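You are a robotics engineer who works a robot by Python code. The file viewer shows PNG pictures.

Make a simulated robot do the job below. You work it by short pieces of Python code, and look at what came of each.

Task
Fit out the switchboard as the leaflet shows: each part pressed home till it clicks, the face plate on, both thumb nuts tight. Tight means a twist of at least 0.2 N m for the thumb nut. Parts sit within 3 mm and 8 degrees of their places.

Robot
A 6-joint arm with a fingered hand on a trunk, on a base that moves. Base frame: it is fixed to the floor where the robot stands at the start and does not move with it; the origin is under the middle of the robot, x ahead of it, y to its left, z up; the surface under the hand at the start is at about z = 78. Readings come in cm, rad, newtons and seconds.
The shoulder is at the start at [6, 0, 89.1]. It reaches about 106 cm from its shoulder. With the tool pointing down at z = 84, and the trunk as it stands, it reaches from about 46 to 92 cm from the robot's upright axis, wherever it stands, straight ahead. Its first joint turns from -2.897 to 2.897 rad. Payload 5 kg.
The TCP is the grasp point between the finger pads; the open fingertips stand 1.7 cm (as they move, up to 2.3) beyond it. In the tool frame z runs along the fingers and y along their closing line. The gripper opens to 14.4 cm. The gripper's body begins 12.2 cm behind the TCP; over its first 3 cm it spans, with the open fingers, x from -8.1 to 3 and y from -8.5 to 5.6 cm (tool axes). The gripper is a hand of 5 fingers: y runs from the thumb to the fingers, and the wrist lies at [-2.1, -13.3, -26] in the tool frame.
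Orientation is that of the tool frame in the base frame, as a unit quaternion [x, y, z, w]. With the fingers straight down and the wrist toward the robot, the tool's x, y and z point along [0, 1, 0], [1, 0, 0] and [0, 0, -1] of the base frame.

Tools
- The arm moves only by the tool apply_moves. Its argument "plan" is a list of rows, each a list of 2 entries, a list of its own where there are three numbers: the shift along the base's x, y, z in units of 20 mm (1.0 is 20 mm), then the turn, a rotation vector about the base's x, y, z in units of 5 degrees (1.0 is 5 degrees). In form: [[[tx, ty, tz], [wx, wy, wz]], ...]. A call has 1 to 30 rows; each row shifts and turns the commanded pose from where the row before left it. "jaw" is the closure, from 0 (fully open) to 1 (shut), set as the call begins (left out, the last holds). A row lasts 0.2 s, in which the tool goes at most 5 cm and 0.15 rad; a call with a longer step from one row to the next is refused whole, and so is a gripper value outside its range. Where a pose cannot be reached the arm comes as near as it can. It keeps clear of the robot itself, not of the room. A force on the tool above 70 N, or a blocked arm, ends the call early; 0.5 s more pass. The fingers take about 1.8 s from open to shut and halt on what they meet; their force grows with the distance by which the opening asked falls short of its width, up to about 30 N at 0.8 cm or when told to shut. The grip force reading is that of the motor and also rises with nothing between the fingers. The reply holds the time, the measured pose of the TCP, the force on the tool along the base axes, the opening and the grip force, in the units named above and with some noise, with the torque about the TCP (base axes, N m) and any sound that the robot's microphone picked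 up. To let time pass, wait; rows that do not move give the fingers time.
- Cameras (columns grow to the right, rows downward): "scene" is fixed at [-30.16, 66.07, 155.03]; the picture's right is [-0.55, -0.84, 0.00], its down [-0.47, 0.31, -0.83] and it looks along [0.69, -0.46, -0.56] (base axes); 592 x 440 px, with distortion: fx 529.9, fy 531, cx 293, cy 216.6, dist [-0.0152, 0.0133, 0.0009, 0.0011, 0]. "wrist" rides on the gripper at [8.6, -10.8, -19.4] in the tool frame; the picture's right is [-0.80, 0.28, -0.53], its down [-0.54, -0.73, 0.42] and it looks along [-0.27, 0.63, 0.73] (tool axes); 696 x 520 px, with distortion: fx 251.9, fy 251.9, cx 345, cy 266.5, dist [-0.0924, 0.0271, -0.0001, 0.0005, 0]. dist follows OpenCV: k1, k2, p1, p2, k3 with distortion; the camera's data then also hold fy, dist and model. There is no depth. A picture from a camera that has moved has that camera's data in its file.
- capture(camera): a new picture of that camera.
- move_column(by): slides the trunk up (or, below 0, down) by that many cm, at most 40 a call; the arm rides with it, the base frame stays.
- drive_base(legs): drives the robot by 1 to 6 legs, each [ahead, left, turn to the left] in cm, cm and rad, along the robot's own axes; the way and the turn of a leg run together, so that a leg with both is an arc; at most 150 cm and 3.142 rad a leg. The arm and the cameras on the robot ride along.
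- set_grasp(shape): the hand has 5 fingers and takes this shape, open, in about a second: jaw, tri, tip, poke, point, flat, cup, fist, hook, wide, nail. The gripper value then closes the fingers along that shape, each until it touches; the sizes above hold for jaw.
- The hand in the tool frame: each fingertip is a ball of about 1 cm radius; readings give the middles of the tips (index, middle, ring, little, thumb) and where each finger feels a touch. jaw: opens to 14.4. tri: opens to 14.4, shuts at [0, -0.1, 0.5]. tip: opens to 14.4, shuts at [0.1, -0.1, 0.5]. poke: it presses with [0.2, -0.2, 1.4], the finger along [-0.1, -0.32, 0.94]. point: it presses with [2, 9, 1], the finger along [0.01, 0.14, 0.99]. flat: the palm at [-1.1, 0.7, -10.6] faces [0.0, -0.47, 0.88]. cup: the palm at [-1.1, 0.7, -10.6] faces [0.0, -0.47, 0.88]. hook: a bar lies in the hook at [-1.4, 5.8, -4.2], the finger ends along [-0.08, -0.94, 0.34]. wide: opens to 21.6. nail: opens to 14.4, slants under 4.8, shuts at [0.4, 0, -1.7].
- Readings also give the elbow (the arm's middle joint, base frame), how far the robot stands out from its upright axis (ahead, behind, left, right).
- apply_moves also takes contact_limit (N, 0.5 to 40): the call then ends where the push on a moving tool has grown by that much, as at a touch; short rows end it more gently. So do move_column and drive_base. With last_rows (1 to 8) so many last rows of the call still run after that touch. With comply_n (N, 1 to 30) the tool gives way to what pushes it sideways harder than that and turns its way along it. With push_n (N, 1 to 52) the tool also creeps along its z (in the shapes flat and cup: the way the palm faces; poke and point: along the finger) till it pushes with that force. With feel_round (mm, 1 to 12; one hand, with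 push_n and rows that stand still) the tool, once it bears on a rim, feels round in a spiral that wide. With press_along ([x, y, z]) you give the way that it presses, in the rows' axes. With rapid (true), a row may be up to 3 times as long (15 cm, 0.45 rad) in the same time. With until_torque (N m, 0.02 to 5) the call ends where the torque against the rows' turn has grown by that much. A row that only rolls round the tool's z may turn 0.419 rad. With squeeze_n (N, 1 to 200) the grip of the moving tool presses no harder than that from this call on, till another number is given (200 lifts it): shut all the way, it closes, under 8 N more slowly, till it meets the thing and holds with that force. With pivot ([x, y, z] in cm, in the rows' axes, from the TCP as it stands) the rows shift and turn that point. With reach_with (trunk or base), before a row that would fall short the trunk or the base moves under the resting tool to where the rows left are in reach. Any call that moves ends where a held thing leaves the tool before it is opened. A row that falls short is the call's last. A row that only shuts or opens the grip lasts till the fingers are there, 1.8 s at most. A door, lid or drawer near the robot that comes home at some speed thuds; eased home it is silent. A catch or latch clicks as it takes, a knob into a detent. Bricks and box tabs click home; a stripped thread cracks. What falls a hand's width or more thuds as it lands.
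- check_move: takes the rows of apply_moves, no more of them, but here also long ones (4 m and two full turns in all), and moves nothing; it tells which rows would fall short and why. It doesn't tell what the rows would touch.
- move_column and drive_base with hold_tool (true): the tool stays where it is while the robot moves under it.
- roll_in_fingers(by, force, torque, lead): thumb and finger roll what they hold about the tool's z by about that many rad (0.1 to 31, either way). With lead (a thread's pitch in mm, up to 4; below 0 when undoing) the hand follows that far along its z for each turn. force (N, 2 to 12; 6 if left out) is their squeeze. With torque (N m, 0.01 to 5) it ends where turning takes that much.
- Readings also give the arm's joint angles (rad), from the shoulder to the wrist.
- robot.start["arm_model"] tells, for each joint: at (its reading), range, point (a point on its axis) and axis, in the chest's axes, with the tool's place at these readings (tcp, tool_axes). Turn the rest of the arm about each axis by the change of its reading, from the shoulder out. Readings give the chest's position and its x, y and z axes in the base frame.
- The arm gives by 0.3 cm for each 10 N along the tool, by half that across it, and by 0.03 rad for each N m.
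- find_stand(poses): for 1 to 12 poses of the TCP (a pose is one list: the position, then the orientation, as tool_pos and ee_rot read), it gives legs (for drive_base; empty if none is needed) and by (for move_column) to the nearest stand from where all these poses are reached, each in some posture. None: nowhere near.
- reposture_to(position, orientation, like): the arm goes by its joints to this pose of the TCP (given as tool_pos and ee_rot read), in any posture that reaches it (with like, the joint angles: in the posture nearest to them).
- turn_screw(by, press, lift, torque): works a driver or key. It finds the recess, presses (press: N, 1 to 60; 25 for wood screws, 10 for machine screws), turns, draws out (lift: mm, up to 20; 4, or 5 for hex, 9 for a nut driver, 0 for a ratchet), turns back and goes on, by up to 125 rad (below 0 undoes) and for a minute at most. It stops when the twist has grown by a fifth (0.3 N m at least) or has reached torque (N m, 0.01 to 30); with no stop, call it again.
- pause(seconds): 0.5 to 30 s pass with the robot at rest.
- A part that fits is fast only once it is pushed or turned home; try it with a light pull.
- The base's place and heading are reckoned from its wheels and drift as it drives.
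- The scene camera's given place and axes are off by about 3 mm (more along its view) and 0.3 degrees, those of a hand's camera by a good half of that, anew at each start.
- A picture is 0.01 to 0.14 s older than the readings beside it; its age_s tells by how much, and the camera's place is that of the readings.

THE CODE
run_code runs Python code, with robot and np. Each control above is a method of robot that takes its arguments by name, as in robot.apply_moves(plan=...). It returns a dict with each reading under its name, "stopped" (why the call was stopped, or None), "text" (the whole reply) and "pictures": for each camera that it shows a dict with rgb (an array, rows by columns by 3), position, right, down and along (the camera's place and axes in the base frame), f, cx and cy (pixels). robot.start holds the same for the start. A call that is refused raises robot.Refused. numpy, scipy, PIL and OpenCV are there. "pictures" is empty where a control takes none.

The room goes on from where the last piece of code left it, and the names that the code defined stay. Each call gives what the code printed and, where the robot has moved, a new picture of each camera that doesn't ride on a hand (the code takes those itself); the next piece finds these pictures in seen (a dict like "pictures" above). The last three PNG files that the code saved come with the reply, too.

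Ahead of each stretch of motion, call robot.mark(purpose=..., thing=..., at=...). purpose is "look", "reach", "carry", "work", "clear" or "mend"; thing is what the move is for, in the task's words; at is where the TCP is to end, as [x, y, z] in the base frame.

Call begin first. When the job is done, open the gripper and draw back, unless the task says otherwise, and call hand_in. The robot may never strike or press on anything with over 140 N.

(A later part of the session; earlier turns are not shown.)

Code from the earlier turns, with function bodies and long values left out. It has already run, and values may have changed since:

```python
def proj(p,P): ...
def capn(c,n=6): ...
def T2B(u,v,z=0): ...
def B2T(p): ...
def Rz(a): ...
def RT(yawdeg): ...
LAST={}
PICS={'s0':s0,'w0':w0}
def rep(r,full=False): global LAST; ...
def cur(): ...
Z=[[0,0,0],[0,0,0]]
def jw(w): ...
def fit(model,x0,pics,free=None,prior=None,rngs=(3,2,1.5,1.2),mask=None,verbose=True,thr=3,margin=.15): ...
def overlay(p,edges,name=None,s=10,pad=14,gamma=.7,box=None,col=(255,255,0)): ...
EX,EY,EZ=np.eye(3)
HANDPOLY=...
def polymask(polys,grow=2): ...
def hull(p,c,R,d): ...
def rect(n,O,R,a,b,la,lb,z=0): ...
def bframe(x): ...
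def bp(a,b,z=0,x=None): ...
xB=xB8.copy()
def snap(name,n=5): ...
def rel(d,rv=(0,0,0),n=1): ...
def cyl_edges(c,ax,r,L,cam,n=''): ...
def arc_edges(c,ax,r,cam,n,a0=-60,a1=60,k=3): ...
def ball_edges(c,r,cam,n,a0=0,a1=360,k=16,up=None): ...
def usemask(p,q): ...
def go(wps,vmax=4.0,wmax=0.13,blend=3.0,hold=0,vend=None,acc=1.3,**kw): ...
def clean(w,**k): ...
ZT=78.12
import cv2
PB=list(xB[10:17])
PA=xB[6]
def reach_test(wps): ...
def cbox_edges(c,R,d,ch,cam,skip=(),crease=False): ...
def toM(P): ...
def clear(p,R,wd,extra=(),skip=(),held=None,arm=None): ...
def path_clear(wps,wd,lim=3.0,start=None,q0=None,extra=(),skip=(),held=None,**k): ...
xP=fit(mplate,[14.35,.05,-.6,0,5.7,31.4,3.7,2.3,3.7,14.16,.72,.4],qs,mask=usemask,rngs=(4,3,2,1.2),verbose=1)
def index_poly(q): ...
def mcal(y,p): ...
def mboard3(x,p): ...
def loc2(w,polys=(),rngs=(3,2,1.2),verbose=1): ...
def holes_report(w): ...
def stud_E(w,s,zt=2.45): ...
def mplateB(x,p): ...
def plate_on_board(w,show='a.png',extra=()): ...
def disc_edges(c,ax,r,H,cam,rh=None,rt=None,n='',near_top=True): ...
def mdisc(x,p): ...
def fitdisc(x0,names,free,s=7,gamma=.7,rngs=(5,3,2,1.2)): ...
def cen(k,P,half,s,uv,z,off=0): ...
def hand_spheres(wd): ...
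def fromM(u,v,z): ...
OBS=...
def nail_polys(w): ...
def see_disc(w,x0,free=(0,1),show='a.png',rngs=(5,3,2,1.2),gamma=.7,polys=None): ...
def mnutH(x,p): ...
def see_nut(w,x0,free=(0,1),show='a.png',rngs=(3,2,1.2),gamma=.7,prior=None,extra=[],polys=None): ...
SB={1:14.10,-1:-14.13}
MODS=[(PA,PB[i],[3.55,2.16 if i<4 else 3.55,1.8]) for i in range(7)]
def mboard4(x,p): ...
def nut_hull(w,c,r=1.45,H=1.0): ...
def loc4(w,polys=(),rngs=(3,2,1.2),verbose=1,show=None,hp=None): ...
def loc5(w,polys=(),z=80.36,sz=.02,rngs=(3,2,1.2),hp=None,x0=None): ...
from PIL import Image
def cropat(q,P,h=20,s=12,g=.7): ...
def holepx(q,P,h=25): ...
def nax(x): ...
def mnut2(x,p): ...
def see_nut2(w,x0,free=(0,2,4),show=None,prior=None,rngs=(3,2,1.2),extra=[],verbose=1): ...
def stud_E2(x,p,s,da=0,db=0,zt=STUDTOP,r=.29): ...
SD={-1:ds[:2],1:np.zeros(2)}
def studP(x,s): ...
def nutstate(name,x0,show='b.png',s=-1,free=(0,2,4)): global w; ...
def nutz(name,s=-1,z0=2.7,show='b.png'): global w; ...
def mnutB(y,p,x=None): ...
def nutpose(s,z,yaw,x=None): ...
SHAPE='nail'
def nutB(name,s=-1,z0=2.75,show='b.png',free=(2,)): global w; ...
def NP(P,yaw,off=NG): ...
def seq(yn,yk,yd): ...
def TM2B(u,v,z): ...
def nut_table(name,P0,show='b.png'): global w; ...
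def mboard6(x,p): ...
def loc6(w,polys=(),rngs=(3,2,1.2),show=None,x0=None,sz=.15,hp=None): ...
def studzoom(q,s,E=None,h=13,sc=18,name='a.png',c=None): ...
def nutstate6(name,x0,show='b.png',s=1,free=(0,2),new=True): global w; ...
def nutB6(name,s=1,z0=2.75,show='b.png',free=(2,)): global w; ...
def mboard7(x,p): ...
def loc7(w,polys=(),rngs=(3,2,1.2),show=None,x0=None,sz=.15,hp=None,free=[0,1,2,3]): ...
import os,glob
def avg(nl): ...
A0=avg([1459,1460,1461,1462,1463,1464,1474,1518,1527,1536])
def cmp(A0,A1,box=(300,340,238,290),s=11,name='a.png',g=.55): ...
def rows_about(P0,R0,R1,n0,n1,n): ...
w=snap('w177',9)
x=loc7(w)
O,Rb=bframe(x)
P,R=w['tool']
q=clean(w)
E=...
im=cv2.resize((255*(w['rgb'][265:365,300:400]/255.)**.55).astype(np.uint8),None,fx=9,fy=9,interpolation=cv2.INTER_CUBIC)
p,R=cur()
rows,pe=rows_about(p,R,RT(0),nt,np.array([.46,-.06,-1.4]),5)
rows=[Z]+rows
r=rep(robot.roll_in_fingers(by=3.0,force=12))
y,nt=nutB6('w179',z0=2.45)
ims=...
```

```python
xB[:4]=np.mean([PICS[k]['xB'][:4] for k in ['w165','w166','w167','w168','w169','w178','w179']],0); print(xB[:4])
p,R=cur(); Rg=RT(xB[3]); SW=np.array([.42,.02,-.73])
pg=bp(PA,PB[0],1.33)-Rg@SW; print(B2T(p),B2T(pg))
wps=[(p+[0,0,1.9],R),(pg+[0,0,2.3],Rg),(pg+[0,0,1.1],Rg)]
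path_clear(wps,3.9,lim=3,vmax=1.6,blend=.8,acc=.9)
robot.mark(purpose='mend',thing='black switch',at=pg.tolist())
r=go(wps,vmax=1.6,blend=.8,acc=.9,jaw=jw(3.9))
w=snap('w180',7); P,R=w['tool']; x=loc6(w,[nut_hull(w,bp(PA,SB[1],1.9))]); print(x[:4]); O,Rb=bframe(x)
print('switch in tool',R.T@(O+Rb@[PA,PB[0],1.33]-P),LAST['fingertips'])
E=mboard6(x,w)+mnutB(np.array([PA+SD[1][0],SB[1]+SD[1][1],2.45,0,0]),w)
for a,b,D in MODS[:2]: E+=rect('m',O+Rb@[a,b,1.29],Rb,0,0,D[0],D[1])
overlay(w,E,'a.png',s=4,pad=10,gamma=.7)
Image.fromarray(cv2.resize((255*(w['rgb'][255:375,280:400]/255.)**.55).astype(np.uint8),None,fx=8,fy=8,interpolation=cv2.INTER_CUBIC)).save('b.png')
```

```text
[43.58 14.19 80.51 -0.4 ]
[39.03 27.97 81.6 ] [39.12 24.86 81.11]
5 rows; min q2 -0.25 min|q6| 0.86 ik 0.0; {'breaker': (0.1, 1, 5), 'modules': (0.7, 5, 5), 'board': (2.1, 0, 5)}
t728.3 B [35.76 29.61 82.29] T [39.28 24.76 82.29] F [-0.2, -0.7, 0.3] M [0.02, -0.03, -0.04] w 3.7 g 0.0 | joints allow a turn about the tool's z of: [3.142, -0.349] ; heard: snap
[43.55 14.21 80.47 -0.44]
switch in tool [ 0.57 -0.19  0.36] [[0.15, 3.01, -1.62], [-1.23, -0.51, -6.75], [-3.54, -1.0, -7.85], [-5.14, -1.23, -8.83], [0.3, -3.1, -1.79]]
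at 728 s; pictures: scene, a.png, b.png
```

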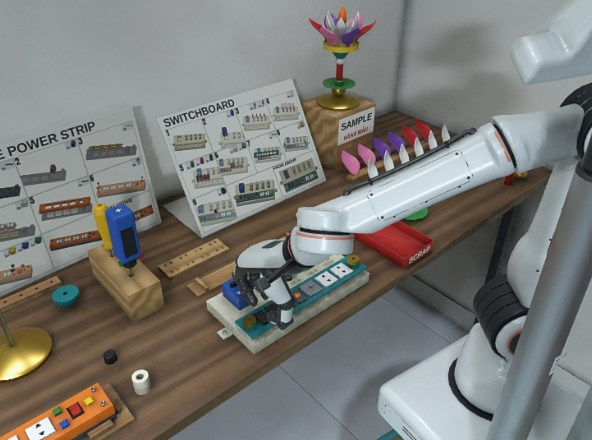

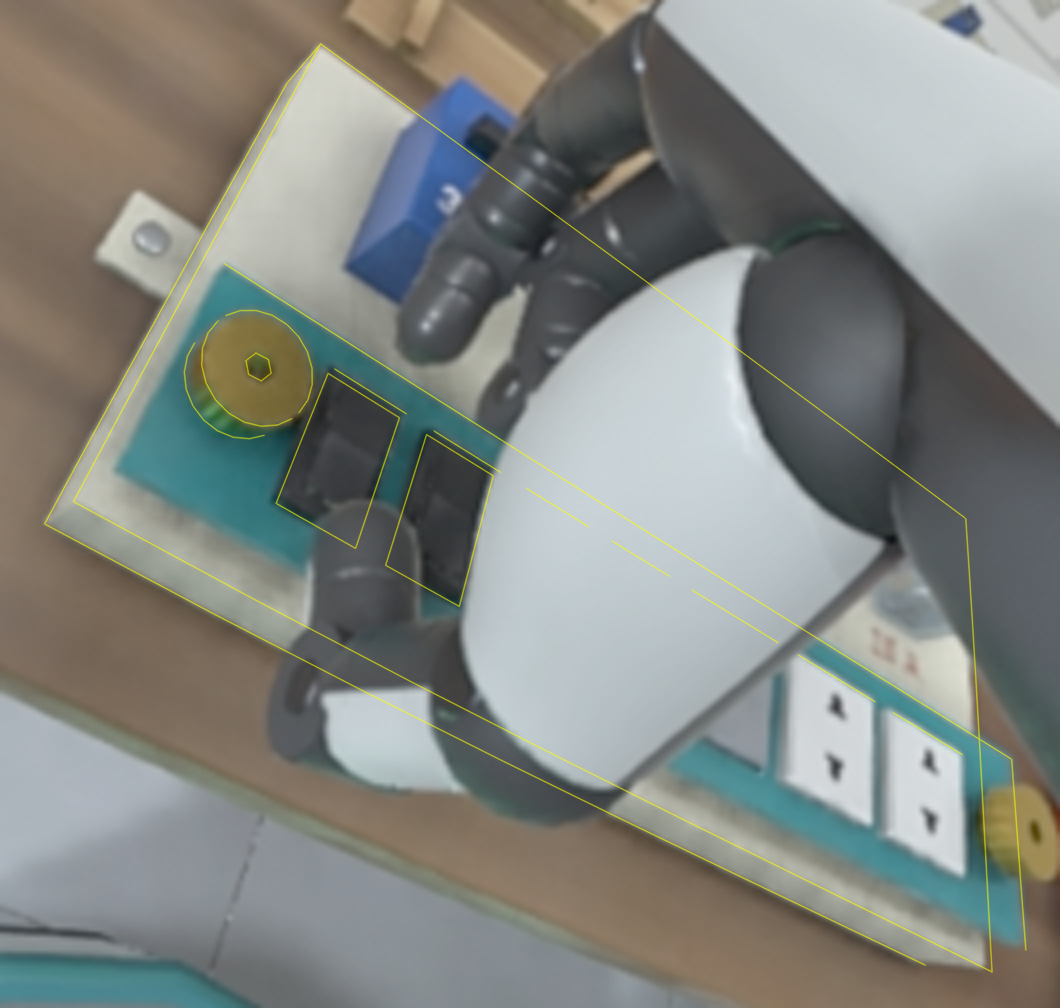

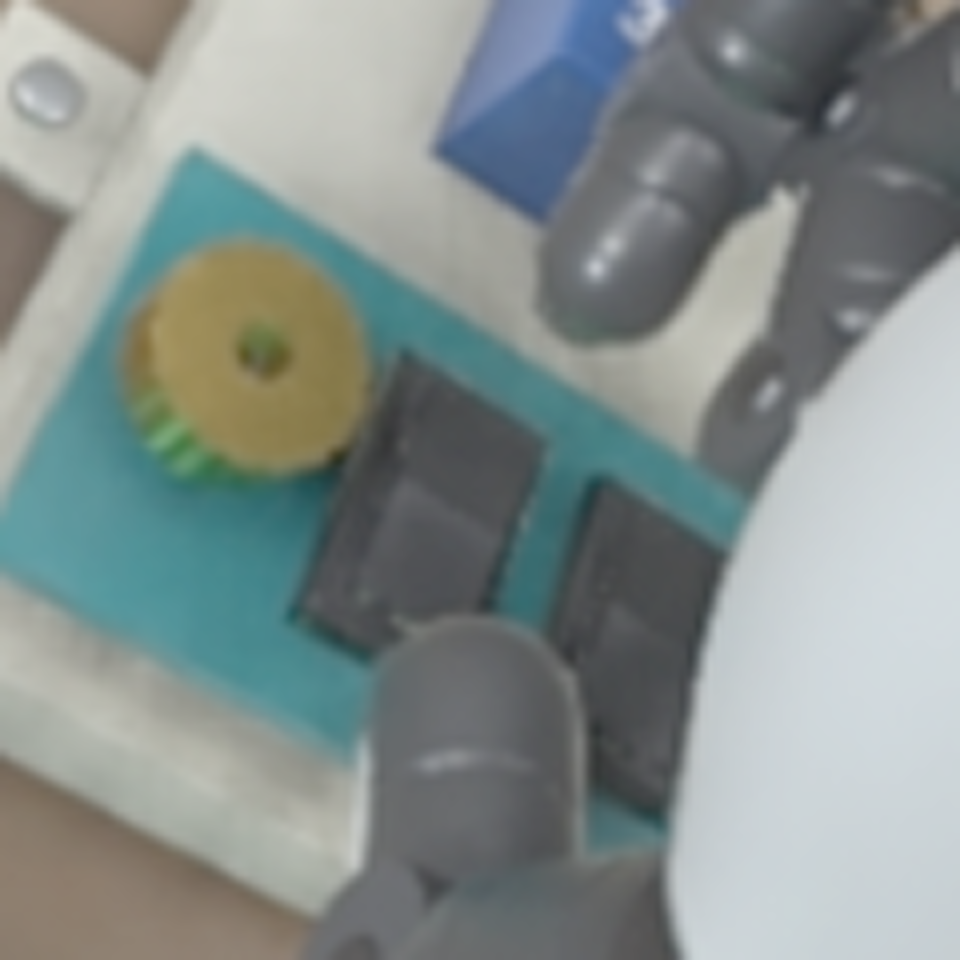

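```python
ims=[]
for nm in ['w165','w169','w170','w171','w173','w174','w176','w180']:
    q=PICS[nm]; pc=proj(q,[bp(3,12,1.5)])[0]; h=38; x0,y0=int(pc[0])-h,int(pc[1])-h
    im=cv2.resize((255*(q['rgb'][y0:y0+2*h,x0:x0+2*h]/255.)**.8).astype(np.uint8),None,fx=4,fy=4,interpolation=cv2.INTER_CUBIC); cv2.putText(im,nm,(3,14),0,.5,(255,255,0),1); ims.append(im)
Image.fromarray(np.vstack([np.hstack(ims[:4]),np.hstack(ims[4:])])).save('a.png')
A2=capn('scene',12)['rgb'].astype(float)
cmp(A0,A2,box=(272,340,215,290),s=7,name='b.png')
```

```text
at 728 s; pictures: a.png, b.png
```

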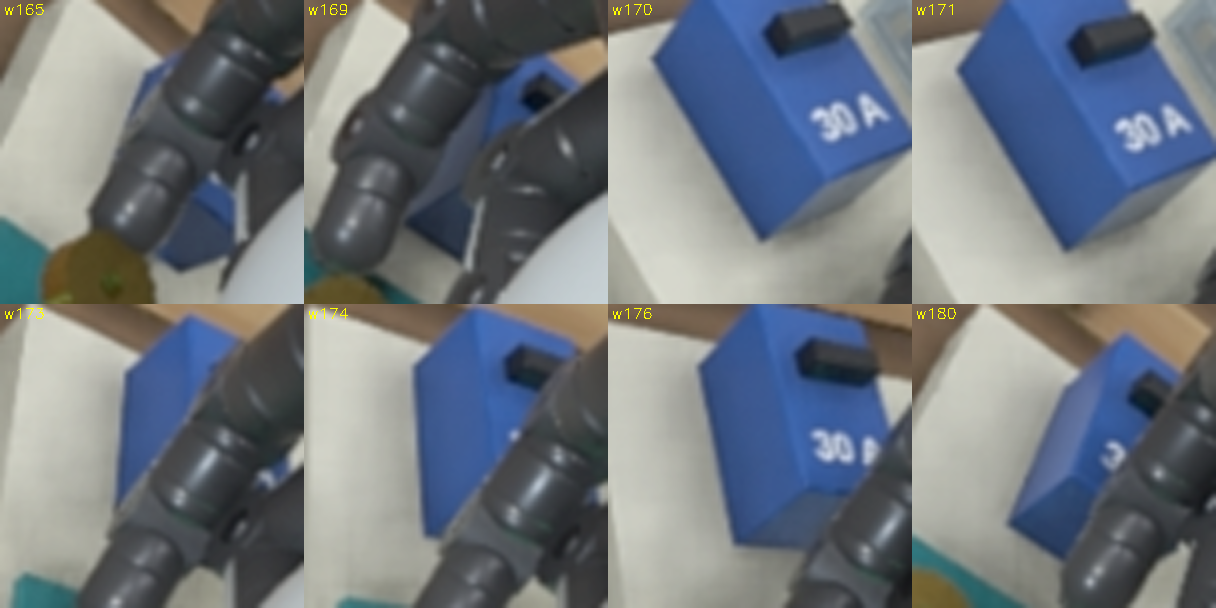

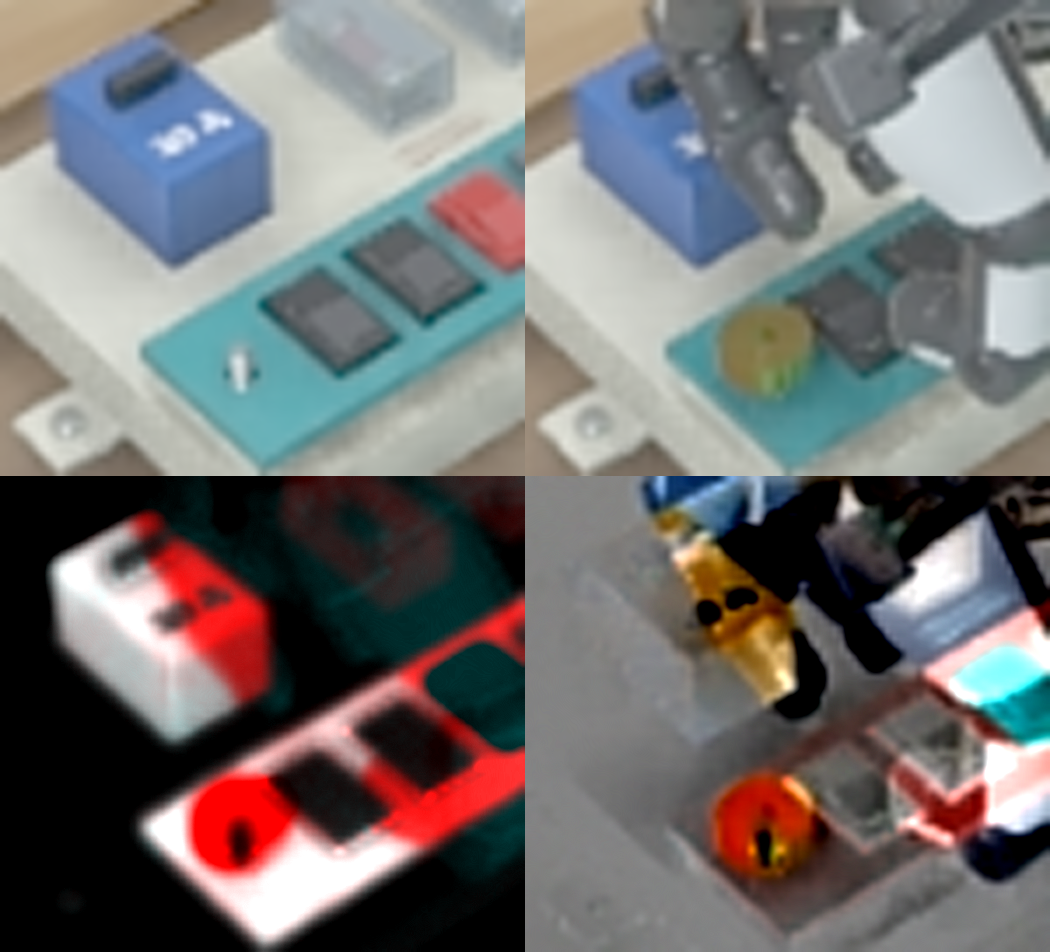

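```python
fs=sorted(glob.glob('pics/*_scene.png'),key=lambda f:int(os.path.basename(f).split('_')[0])); ns=[int(os.path.basename(f).split('_')[0]) for f in fs]
sel=[n for n in ns if n>=1536]; print(sel)
keep=[]; last=None
for n in sel:
    im=avg([n])
    if last is None or np.abs(im-last)[260:350,200:320].mean()>3.5: keep.append([n])
    else: keep[-1].append(n)
    last=im
print(keep)
ims=[]; y0,y1,x0,x1=272,335,215,278
for g in keep:
    A=avg(g); k=np.median(A0[350:400,150:300]/A[350:400,150:300]); df=(128+(A*k-A0)[y0:y1,x0:x1]*2.5).clip(0,255).astype(np.uint8)
    im=cv2.resize(df,None,fx=4.5,fy=4.5,interpolation=cv2.INTER_CUBIC); cv2.putText(im,str(g[0]),(2,12),0,.5,(255,255,0),1); ims.append(im)
while len(ims)%4: ims.append(np.zeros_like(ims[0]))
Image.fromarray(np.vstack([np.hstack(ims[i:i+4]) for i in range(0,len(ims),4)])).save('a.png')
```

```text
[1536, 1547, 1556, 1565, 1574, 1584, 1593, 1594, 1595, 1596, 1597, 1598, 1599, 1600, 1601, 1602, 1611, 1612, 1613, 1614, 1615, 1616, 1617, 1618, 1619, 1620, 1621, 1622, 1623, 1633, 1642, 1644, 1652, 1653, 1654, 1655, 1656, 1657, 1658, 1659, 1660, 1670, 1679, 1698, 1707, 1717, 1718, 1719, 1720, 1721, 1722, 1723, 1724, 1725, 1726, 1727, 1728, 1729]
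[[1536], [1547], [1556], [1565], [1574], [1584], [1593, 1594, 1595, 1596, 1597, 1598, 1599, 1600, 1601, 1602], [1611, 1612, 1613, 1614, 1615, 1616, 1617, 1618, 1619, 1620, 1621, 1622, 1623], [1633], [1642], [1644, 1652, 1653, 1654, 1655, 1656, 1657, 1658, 1659, 1660], [1670], [1679], [1698, 1707], [1717, 1718, 1719, 1720, 1721, 1722, 1723, 1724, 1725, 1726, 1727, 1728, 1729]]
at 728 s; pictures: a.png
```

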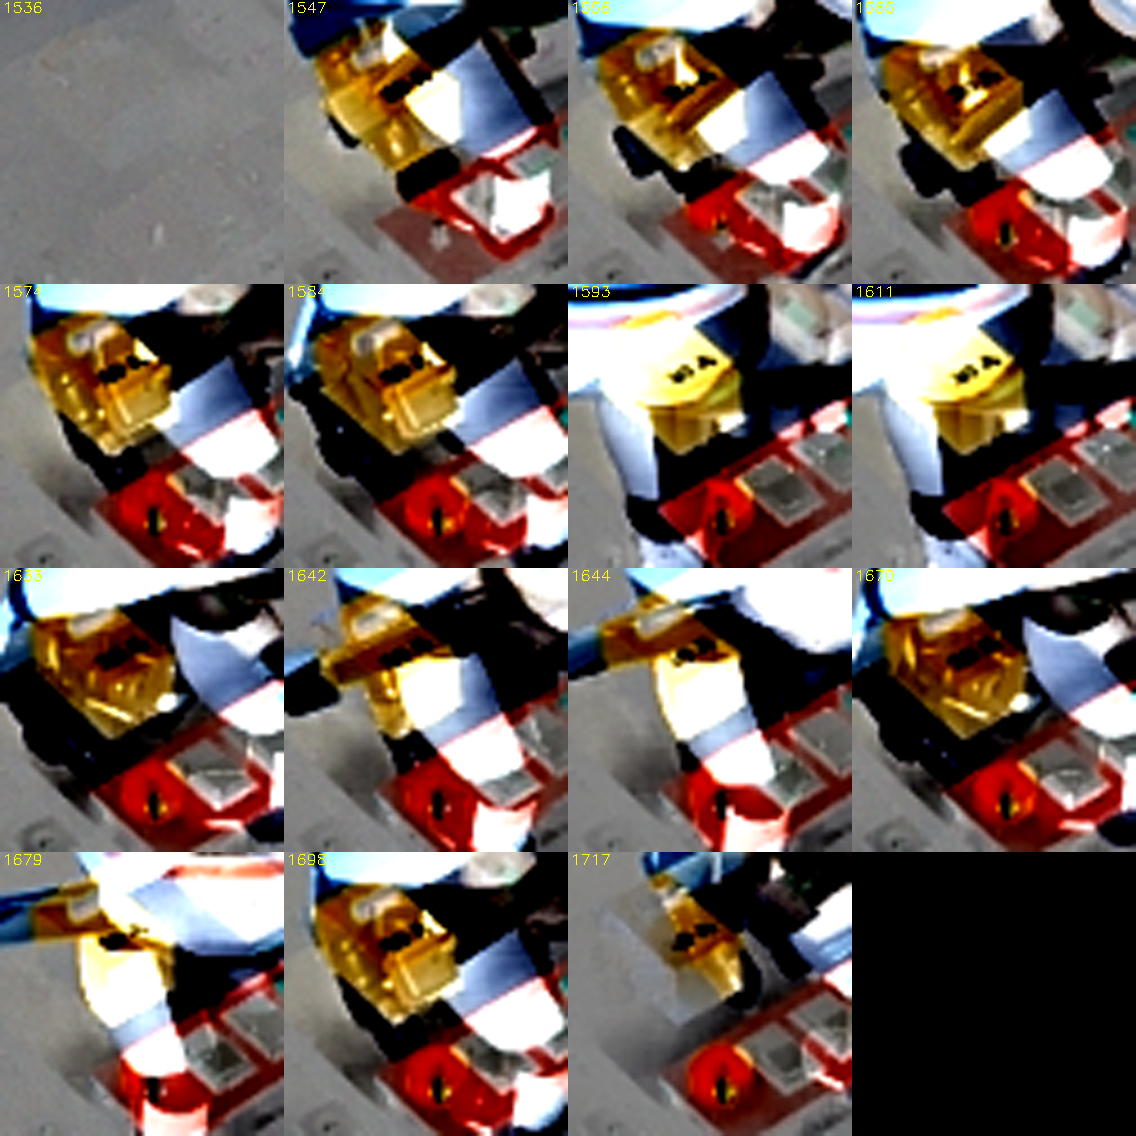

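```python
def brk_h(nm,x0=None,show=None,loc=True):
    q0=PICS[nm]; x=q0['xB'] if x0 is None else x0; O,Rb=bframe(x)
    q=clean(q0); q['mask']=polymask(nail_polys(q0)+[index_poly(q0),hull(q0,O+Rb@[5.6,10.49,3.2],Rb,[1.2,2.6,.9])],1)
    def m(y,p): return cbox_edges(O+Rb@[y[0],y[1],y[5]],Rb@Rz(np.radians(y[6])),[y[2],y[3],y[4]],.11,p['position'],crease=False)
    y=fit(m,[4.11,10.46,5.75,3.59,3.25,0,0],[q],free=[0,1,4,6],mask=usemask,rngs=(3,2,1.2),verbose=1,prior={6:(0,.5)})
    if show: overlay(q0,m(y,q),show,s=7,pad=10,gamma=.8)
for nm in ['w160','w159','w152','w170','w171','w174','w180']:
    print(nm,end=' ')
    try: brk_h(nm,show={'w170':'a.png','w160':'b.png'}.get(nm))
    except Exception as e: print(e)
sc=capn('scene',5)
```

```text
w160 fit [4.044, 10.435, 5.75, 3.59, 3.304, 0.0, 0.382] rms 0.17 med 0.07 n 114
w159 need at least one array to concatenate
w152 need at least one array to concatenate
w170 fit [4.027, 10.615, 5.75, 3.59, 3.381, 0.0, 0.042] rms 0.30 med 0.08 n 99
w171 fit [4.043, 10.617, 5.75, 3.59, 3.387, 0.0, -0.023] rms 0.28 med 0.15 n 102
w174 fit [3.94, 10.638, 5.75, 3.59, 3.356, 0.0, 0.076] rms 0.21 med 0.09 n 38
w180 fit [4.01, 10.66, 5.75, 3.59, -7.337, 0.0, -0.16] rms 0.38 med 0.10 n 66
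at 728 s; pictures: b.png, a.png
```

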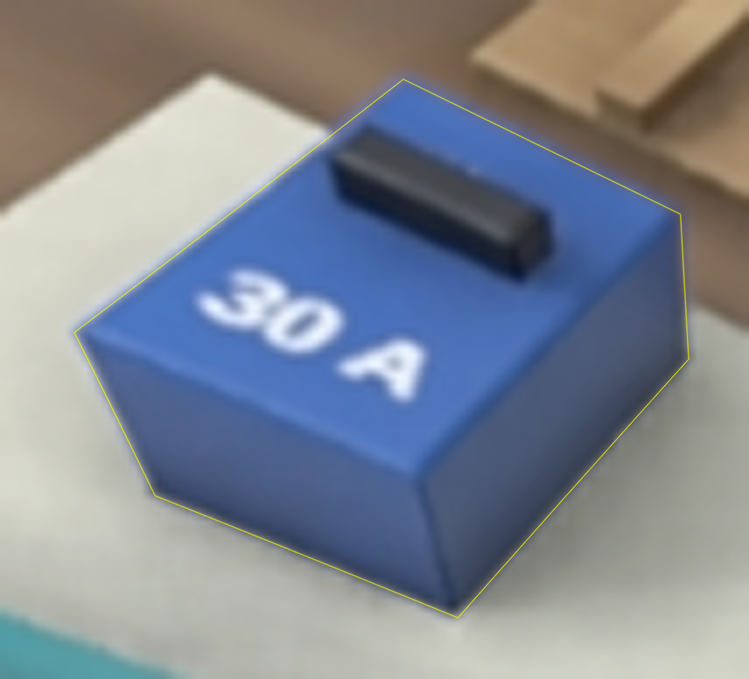

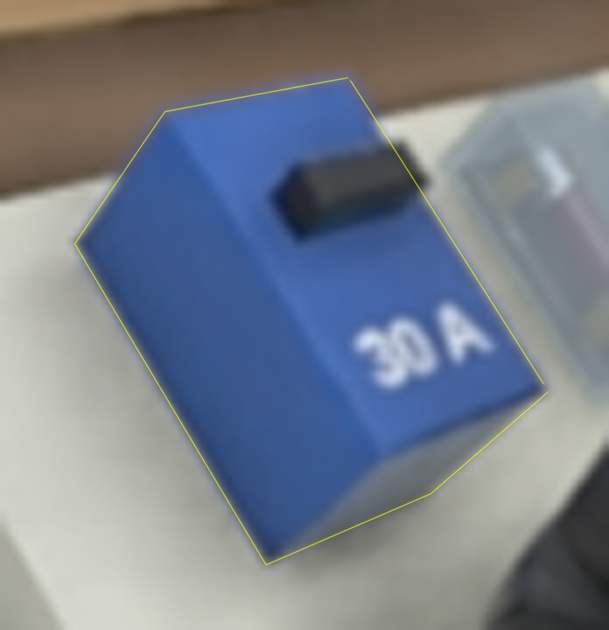

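```python
w=PICS['w180']; P,R=w['tool']; x=w['xB']; O,Rb=bframe(x); sc=capn('scene',9)
# shift between the scene camera's frame and the hand camera's, from the board
def mb(y,p): return [e for e in mboard6(y,p) if e[0] in('Bx-1t','Bx-1b','By+1b','By+1t','By-1t')]
qs=clean(sc); xs=fit(mb,x,[qs],free=[0,1],rngs=(4,3,2,1.2),verbose=1); Os,Rs=bframe(xs)
toS=lambda X: Os+Rs@Rb.T@(X-O)
S=hand_spheres(3.7)
def ov(q,mapf,box,s,name):
    x0,y0,x1,y1=box; im=cv2.resize((255*(q['rgb'][y0:y1,x0:x1]/255.)**.55).astype(np.uint8),None,fx=s,fy=s,interpolation=cv2.INTER_CUBIC)
    E=[]
    for i in (0,1,2,3): E+=ball_edges(mapf(P+R@S[i,:3]),S[i,3],q['position'],'b',k=20,up=-q['down'])
    E+=[(n,mapf(a),mapf(b)) for n,a,b in rect('t',O+Rb@[4.05,10.55,3.28],Rb,0,0,5.75,3.59)]
    for e in E:
        pp=(proj(q,[e[1],e[2]])-[x0,y0]+.5)*s; cv2.polylines(im,[pp.astype(np.int32)],False,(255,255,0),1)
    Image.fromarray(im).save(name)
ov(sc,toS,(215,255,285,325),13,'a.png'); ov(w,lambda X:X,(310,205,420,315),8,'b.png')
```

```text
fit [43.233, 14.61, 80.469, -0.442, 15.886, 31.8, -4.506, 3.658, 2.26, 3.662, 11.068, 8.06, 5.051, 2.048, -1.659, -6.074, -10.478, 4.134, 10.491, 5.85, 3.689] rms 0.50 med 0.29 n 231
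at 728 s; pictures: a.png, b.png
```

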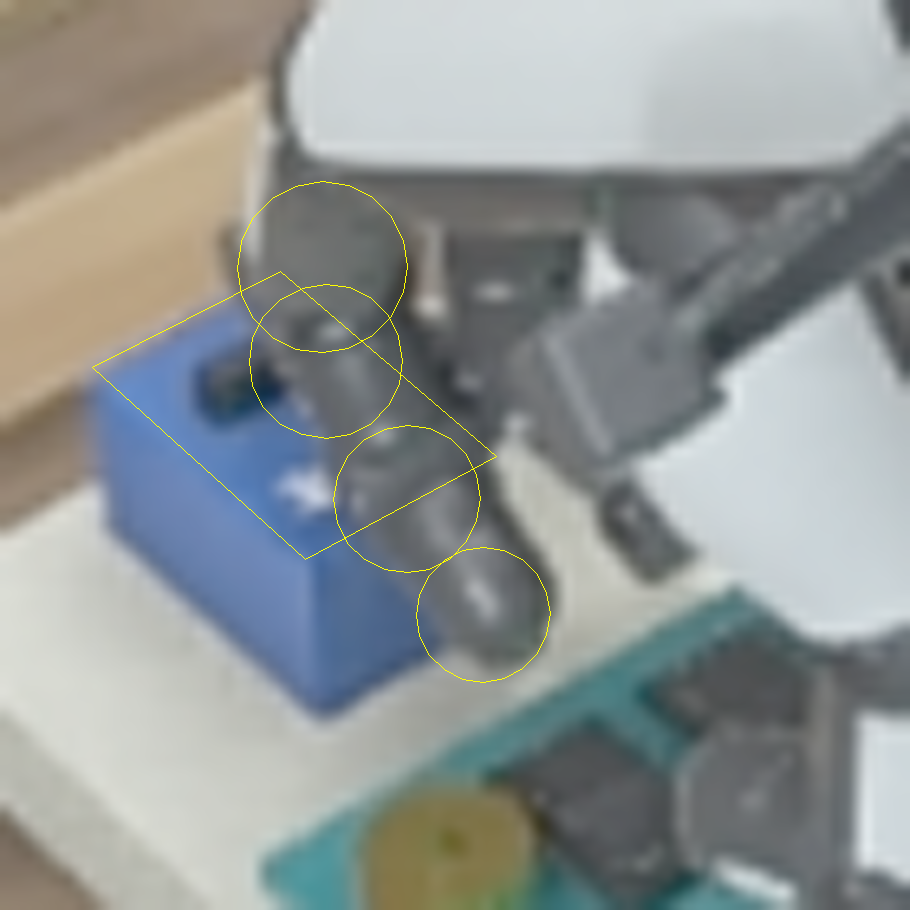

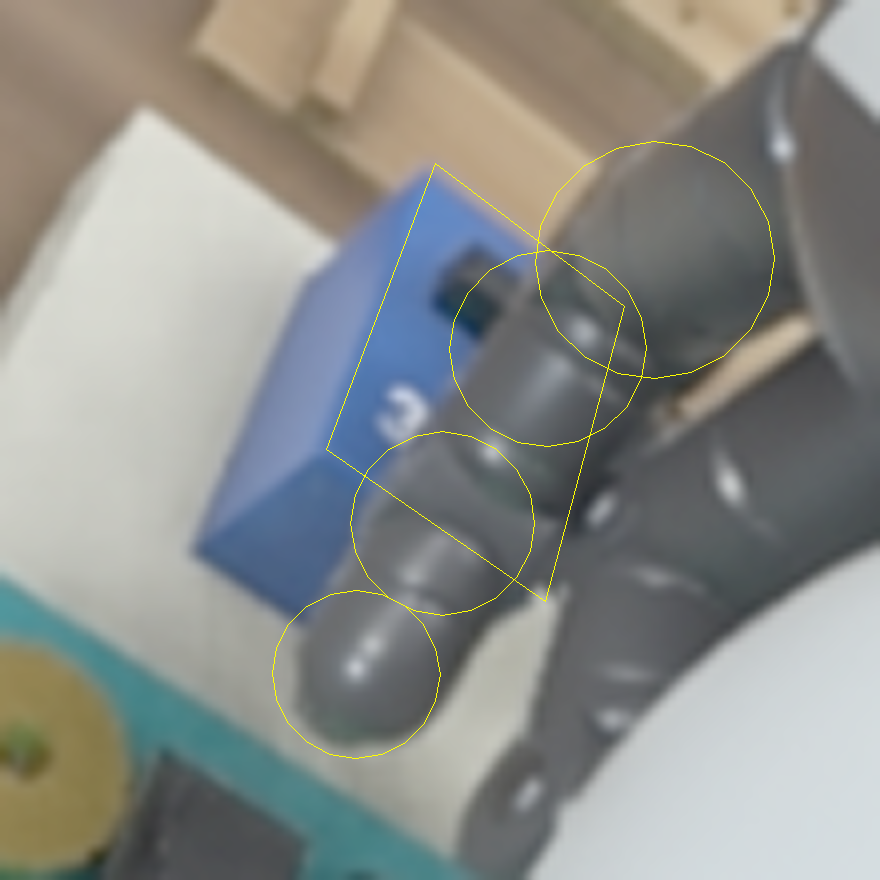

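```python
robot.mark(purpose='mend',thing='black switch',at=(cur()[0]+[0,0,-1.05]).tolist())
r=rep(robot.apply_moves(plan=rel([0,0,-1.0],n=8),contact_limit=2.0))
w=snap('w181',7); P,R=w['tool']; x=loc6(w,[nut_hull(w,bp(PA,SB[1],1.9))]); print(x[:4]); O,Rb=bframe(x)
print('switch in tool',R.T@(O+Rb@[PA,PB[0],1.33]-P),LAST['fingertips'])
Image.fromarray(cv2.resize((255*(w['rgb'][235:375,280:420]/255.)**.55).astype(np.uint8),None,fx=7,fy=7,interpolation=cv2.INTER_CUBIC)).save('b.png')
```

```text
t729.3 B [35.71 29.59 82.3 ] T [39.22 24.74 82.3 ] F [-0.2, 0.7, 0.4] M [0.01, 0.0, -0.01] w 3.71 g 0.0 | joints allow a turn about the tool's z of: [3.142, -0.349] ; stopped in row 2: the force on the tool changed by as much as was asked; the commanded pose now lies on the row's line, as far along as the tool got
[43.54 14.24 80.49 -0.48]
switch in tool [ 0.57 -0.16  0.36] [[0.15, 3.01, -1.62], [-1.23, -0.51, -6.75], [-3.54, -1.0, -7.85], [-5.14, -1.23, -8.83], [0.3, -3.1, -1.79]]
at 729 s; pictures: scene, b.png
```

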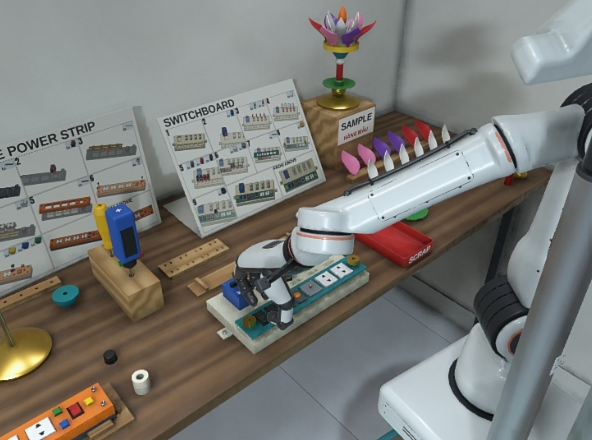

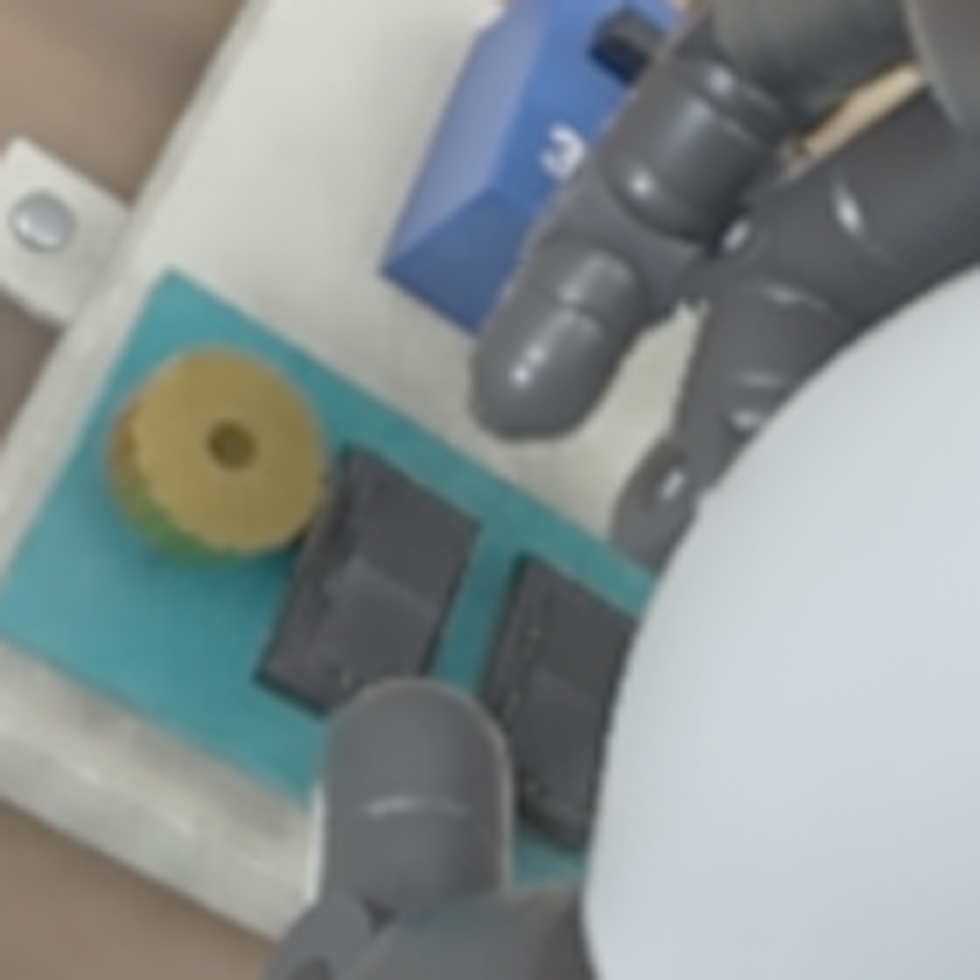

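```python
xB[:4]=np.mean([PICS[k]['xB'][:4] for k in ['w165','w166','w167','w168','w169','w178','w179','w180','w181']],0); print(xB[:4])
_hs_old=hand_spheres
def hand_spheres(wd):
    S=_hs_old(wd)
    if SHAPE=='nail': S=np.vstack([S,[.25,wd/2+3.15,-2.9,1.5]])
    return S
OBS[:]=[o for o in OBS if o[0]!='knob']+[('nutL','c',38.6,28.75,1.4,70,83.4),('nutR','c',38.6,.4,1.4,70,83.4)]
kP=T2B(52.3,50.85,ZT); print(toM(kP[None]))
KG=np.array([.42,-.04,-.45])   # underside of the knob in the tool frame
for yaw in (-20,0,10,20,30):
    R=RT(yaw); p=kP-R@KG
    print(yaw,{n:(round(v[0],1),int(v[1])) for n,v in clear(p,R,3.3,skip=('table',)).items() if v[0]<4},reach_test([(p+[0,0,8],R),(p,R)])[:22])
for yaw in (0,-15,-30,-45):
    R=RT(yaw); p=bp(PA,PB[4],1.9)-R@KG
    print('dim',yaw,{n:(round(v[0],1),int(v[1])) for n,v in clear(p,R,1.7,skip=('table',)).items() if v[0]<3},reach_test([(cur()[0]+[0,0,5],R),(p+[0,0,5],R),(p-[0,0,.5],R)])[:150])
```

```text
[43.57 14.19 80.5  -0.41]
[[51.52 51.3  77.94]]
-20 {'drivers': (3.8, 17), 'bobbin': (2.6, 8), 'strip': (-0.7, 7)} every row is in reach
0 {'drivers': (2.6, 16), 'bobbin': (2.0, 8), 'strip': (0.7, 6)} every row is in reach
10 {'drivers': (2.0, 16), 'bobbin': (2.1, 8), 'strip': (1.6, 6)} every row is in reach
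20 {'drivers': (2.1, 16), 'bobbin': (2.4, 8), 'strip': (2.4, 6)} every row is in reach
30 {'drivers': (2.8, 16), 'bobbin': (3.0, 8), 'strip': (3.2, 6)} every row is in reach
dim 0 {'board': (1.8, 0), 'covers': (1.4, 40), 'modules': (-0.1, 0)} would fall short: row 2, 3 (row 2: the arm would meet the robot's body; short by 0.9 cm and 0.0 rad; another posture of the arm reaches the last pose;
dim -15 {'board': (1.8, 0), 'covers': (1.5, 40), 'modules': (-0.1, 0)} every row is in reach
dim -30 {'board': (1.8, 0), 'covers': (1.8, 40), 'modules': (-0.1, 0)} every row is in reach
dim -45 {'board': (1.8, 0), 'covers': (2.3, 40), 'modules': (-0.1, 0)} every row is in reach
at 729 s; pictures: scene
```

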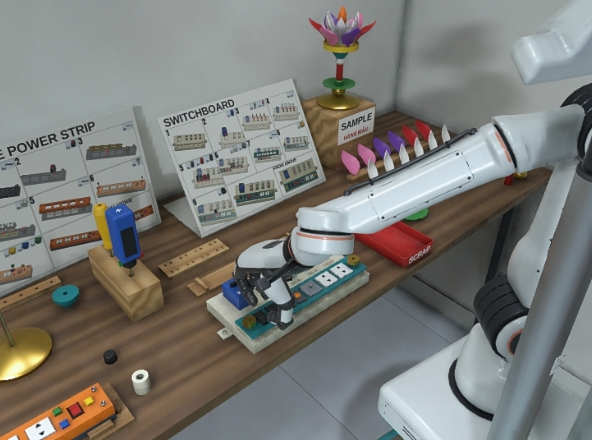

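```python
p,R=cur(); Rg=RT(12); pg=kP-Rg@KG
wps=[(p+[-.3,0,3.4],R),(T2B(47,44,85.5),Rg),(pg+[0,0,5],Rg),(pg+[0,0,2.3],Rg)]
path_clear(wps,3.6,lim=3,vmax=4,blend=1.6,acc=1.0,vend=.9)
robot.mark(purpose='reach',thing='knob',at=pg.tolist())
r=go(wps,vmax=4,blend=1.6,acc=1.0,vend=.9,jaw=jw(3.2))
KR,KH=1.09,1.55
def knob_edges(c,ax,cam,r=None,H=None):
    r=KR if r is None else r; H=KH if H is None else H
    return arc_edges(c,ax,r,cam,'b',-80,80,9)+arc_edges(c+ax*(H-.06),ax,r-.06,cam,'tf',100,260,10)+cyl_edges(c+ax*H*.46,ax,r,H*.9,cam)
def knob_table(name,P0,show='b.png',free=(0,1)):
    global w
    w=snap(name,7); q=clean(w); q['mask']=polymask(nail_polys(w),1); T=B2T(P0)
    m=lambda y,p: knob_edges(T2B(y[0],y[1],ZT),EZ,p['position'],y[2],y[3])
    y=fit(m,np.array([T[0],T[1],KR,KH]),[q],free=list(free),mask=usemask,rngs=(5,3,2,1.2),verbose=1,margin=.02)
    overlay(w,m(y,q),show,s=9,pad=30,gamma=.6); P,R=w['tool']; c=T2B(y[0],y[1],ZT); print('underside in tool',R.T@(c-P),'rel',c-P,'cam tool z',P[2]); return c,c-P
kP,rl=knob_table('w182',kP)
```

```text
13 rows; min q2 -0.26 min|q6| 0.88 ik 0.0; {'breaker': (0.3, 40, 1), 'modules': (1.4, 5, 1), 'strip': (1.7, 6, 13), 'table': (2.1, 0, 13), 'nutL': (2.1, 0, 1), 'bobbin': (2.5, 6, 13), 'drivers': (2.9, 15, 13)}
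t733.0 B [45.72 56.64 79.78] T [52.63 50.28 79.78] F [-0.8, 0.0, -1.4] M [-0.01, 0.0, 0.0] w 3.13 g 0.2 | joints allow a turn about the tool's z of: [1.222, -2.094]
fit [52.247, 50.888, 1.09, 1.55] rms 0.56 med 0.44 n 38
underside in tool [ 0.52 -0.07  1.77] rel [-0.24  0.46 -1.77] cam tool z 79.88996640600803
at 733 s; pictures: scene, b.png
```

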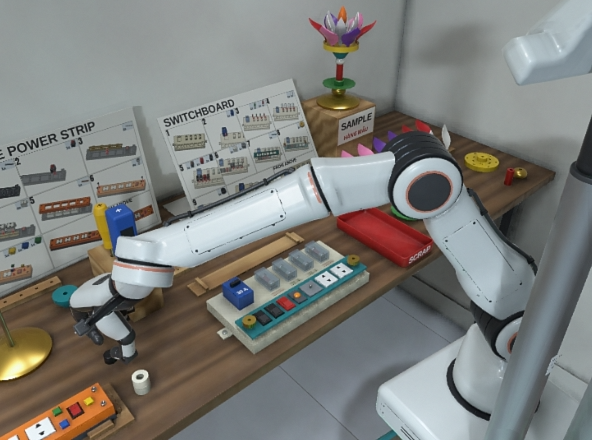

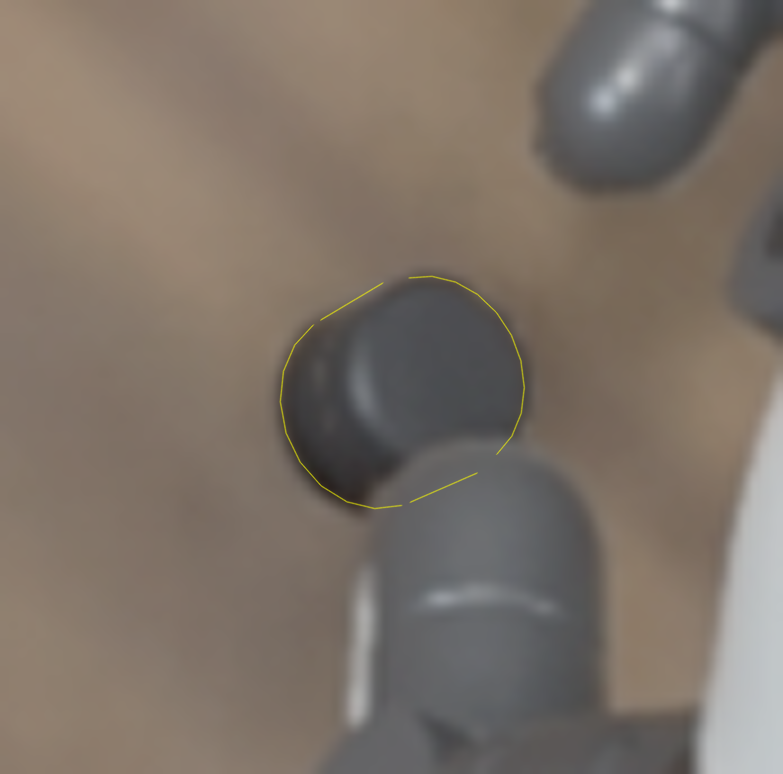

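```python
ZK=78.22
def knob_edges(c,ax,cam,y=None):
    rb,rt,H=KS if y is None else y
    return arc_edges(c,ax,rb,cam,'b',-85,85,10)+arc_edges(c+ax*(H-.06),ax,rt-.06,cam,'tf',95,265,10)+[('lo'+e[0],)+tuple(e[1:]) for e in cyl_edges(c+ax*.35,ax,rb,.6,cam)]+[('hi'+e[0],)+tuple(e[1:]) for e in cyl_edges(c+ax*(H-.45),ax,rt,.55,cam)]
KS=[1.12,1.03,1.6]
qs=[]
for k,(nm,z) in enumerate([('w182',ZK),('w161',ZK),('w18',ZT),('w65',ZT),('w12',ZT),('w95',ZT)]):
    q=clean(PICS[nm]); q['mask']=polymask(nail_polys(PICS[nm]) if nm in('w182','w161') else [np.array(HANDPOLY)],1); q['k']=k; q['z']=z; qs.append(q)
m=lambda y,p: knob_edges(T2B(y[3+2*p['k']],y[4+2*p['k']],p['z']),EZ,p['position'],y[:3])
y=fit(m,np.array(KS+[52.2,50.9,52.35,50.85]+[51.4,51.07]*4),qs,mask=usemask,rngs=(4,3,2,1.2),verbose=1,margin=.02); KS=list(y[:3])
overlay(PICS['w18'],m(y,qs[2]),'a.png',s=12,pad=10,gamma=.6)
kP=T2B(y[3],y[4],ZK); P,R=w['tool']; print(R.T@(kP-P))
d=kP-P-R@np.array([.44,-.04,-.47]); print(d)
robot.mark(purpose='reach',thing='knob',at=(cur()[0]+d).tolist())
r=rep(robot.apply_moves(plan=rel([d[0],d[1],-.7])+rel([0,0,-.95])+rel([0,0,d[2]+1.65])))
def mknobH(x,p):
    P,R=p['tool']; return knob_edges(P+R@x[:3],R@nax(x),p['position'])
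def see_knob(w,x0,free=(0,1),show='b.png',extra=[],rngs=(3,2,1.2)):
    q=clean(w); q['mask']=polymask(nail_polys(w),1)
    x=fit(mknobH,np.array(x0,float),[q],free=list(free),mask=usemask,rngs=rngs,verbose=1,margin=.02)
    if show: overlay(w,mknobH(x,q)+extra,show,s=10,pad=24,gamma=.55)
    return x
w=snap('w183',7); print(w['tool'][0]); xk=see_knob(w,[.44,-.04,-.47,0,0]); print(LAST['fingertips'])
```

```text
fit [1.158, 1.108, 1.611, 52.179, 50.871, 52.407, 50.883, 51.56, 50.706, 51.448, 51.193, 51.64, 50.687, 51.296, 51.068] rms 0.20 med 0.09 n 337
[ 0.52 -0.14  1.67]
[-0.12  0.03 -2.14]
t733.9 B [45.54 56.7  77.78] T [52.46 50.36 77.78] F [0.2, 0.4, -0.6] M [0.01, 0.03, 0.02] w 3.13 g 0.1 | joints allow a turn about the tool's z of: [1.222, -0.524]
[45.34 56.71 77.83]
fit [0.463, -0.066, -0.47, 0.0, 0.0] rms 0.37 med 0.23 n 35
[[0.24, 2.7, -1.51], [-1.3, -0.58, -6.69], [-3.47, -0.93, -7.76], [-5.21, -1.21, -8.78], [0.33, -2.63, -1.83]]
at 734 s; pictures: scene, a.png, b.png
```

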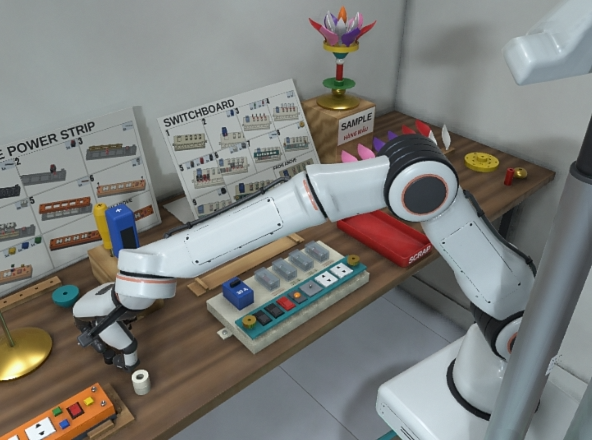

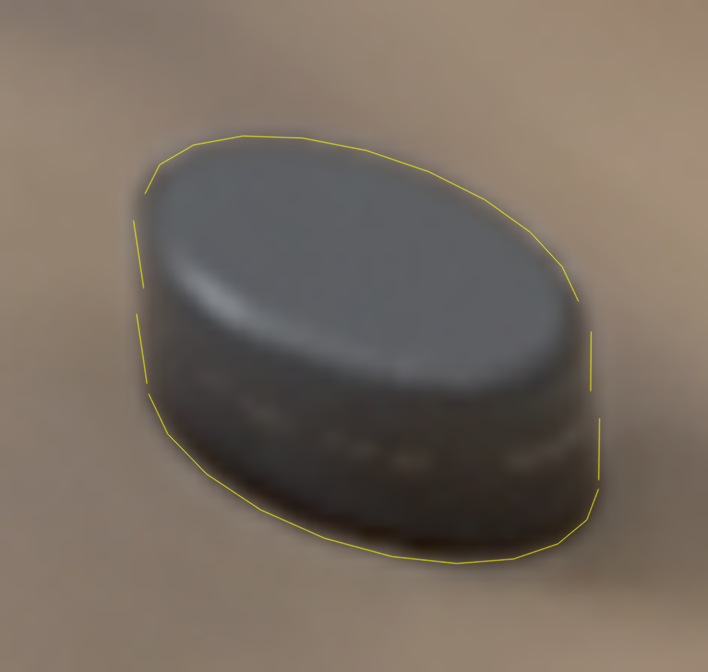

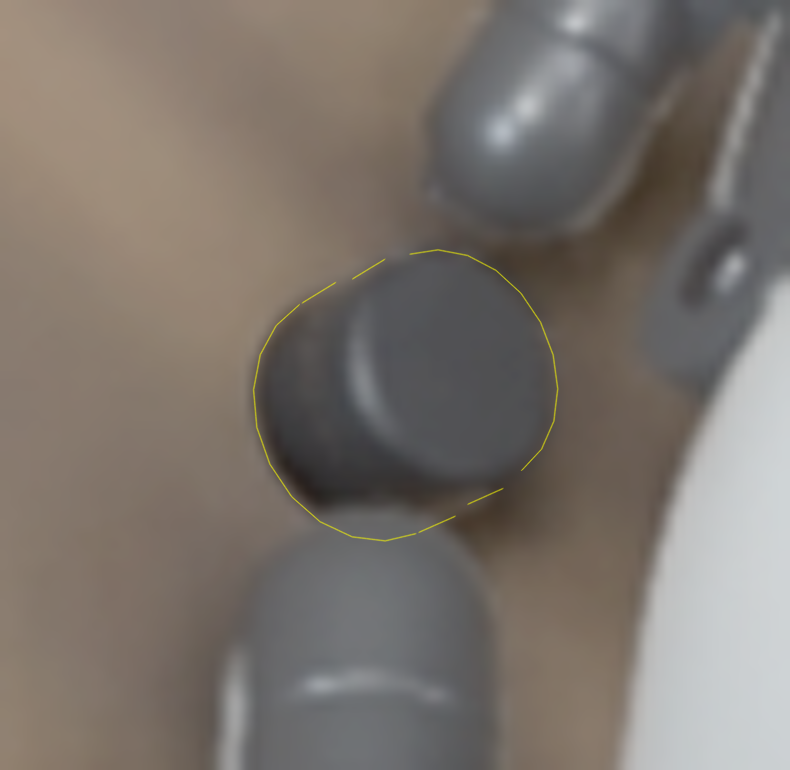

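```python
robot.mark(purpose='reach',thing='knob',at=cur()[0].tolist())
r=rep(robot.apply_moves(plan=[Z]*4,jaw=1,squeeze_n=8))
w=snap('w184',7); print(w['tool'][0]); xk=see_knob(w,xk); print(LAST['fingertips']); see_knob(w,xk,free=(0,1,3,4),show=None)
```

```text
t735.6 B [45.53 56.7  77.83] T [52.45 50.36 77.83] F [0.0, 0.0, 0.2] M [-0.03, 0.06, 0.0] w 1.7 g 7.8 | mean force: [0.03, -0.02, 0.3] ; touch: [[0.48, 0.95, -1.64], -, -, -, [0.2, -1.35, -1.84]] ; joints allow a turn about the tool's z of: [1.222, -0.524]
[45.33 56.72 77.88]
fit [0.487, -0.185, -0.47, 0.0, 0.0] rms 0.28 med 0.09 n 25
[[0.48, 1.75, -1.6], [-1.25, -0.46, -7.84], [-3.52, -0.91, -8.95], [-5.06, -0.84, -9.68], [0.26, -2.2, -1.94]]
fit [0.488, -0.18, -0.47, -0.572, 0.551] rms 0.26 med 0.07 n 25
at 736 s; pictures: scene, b.png
```

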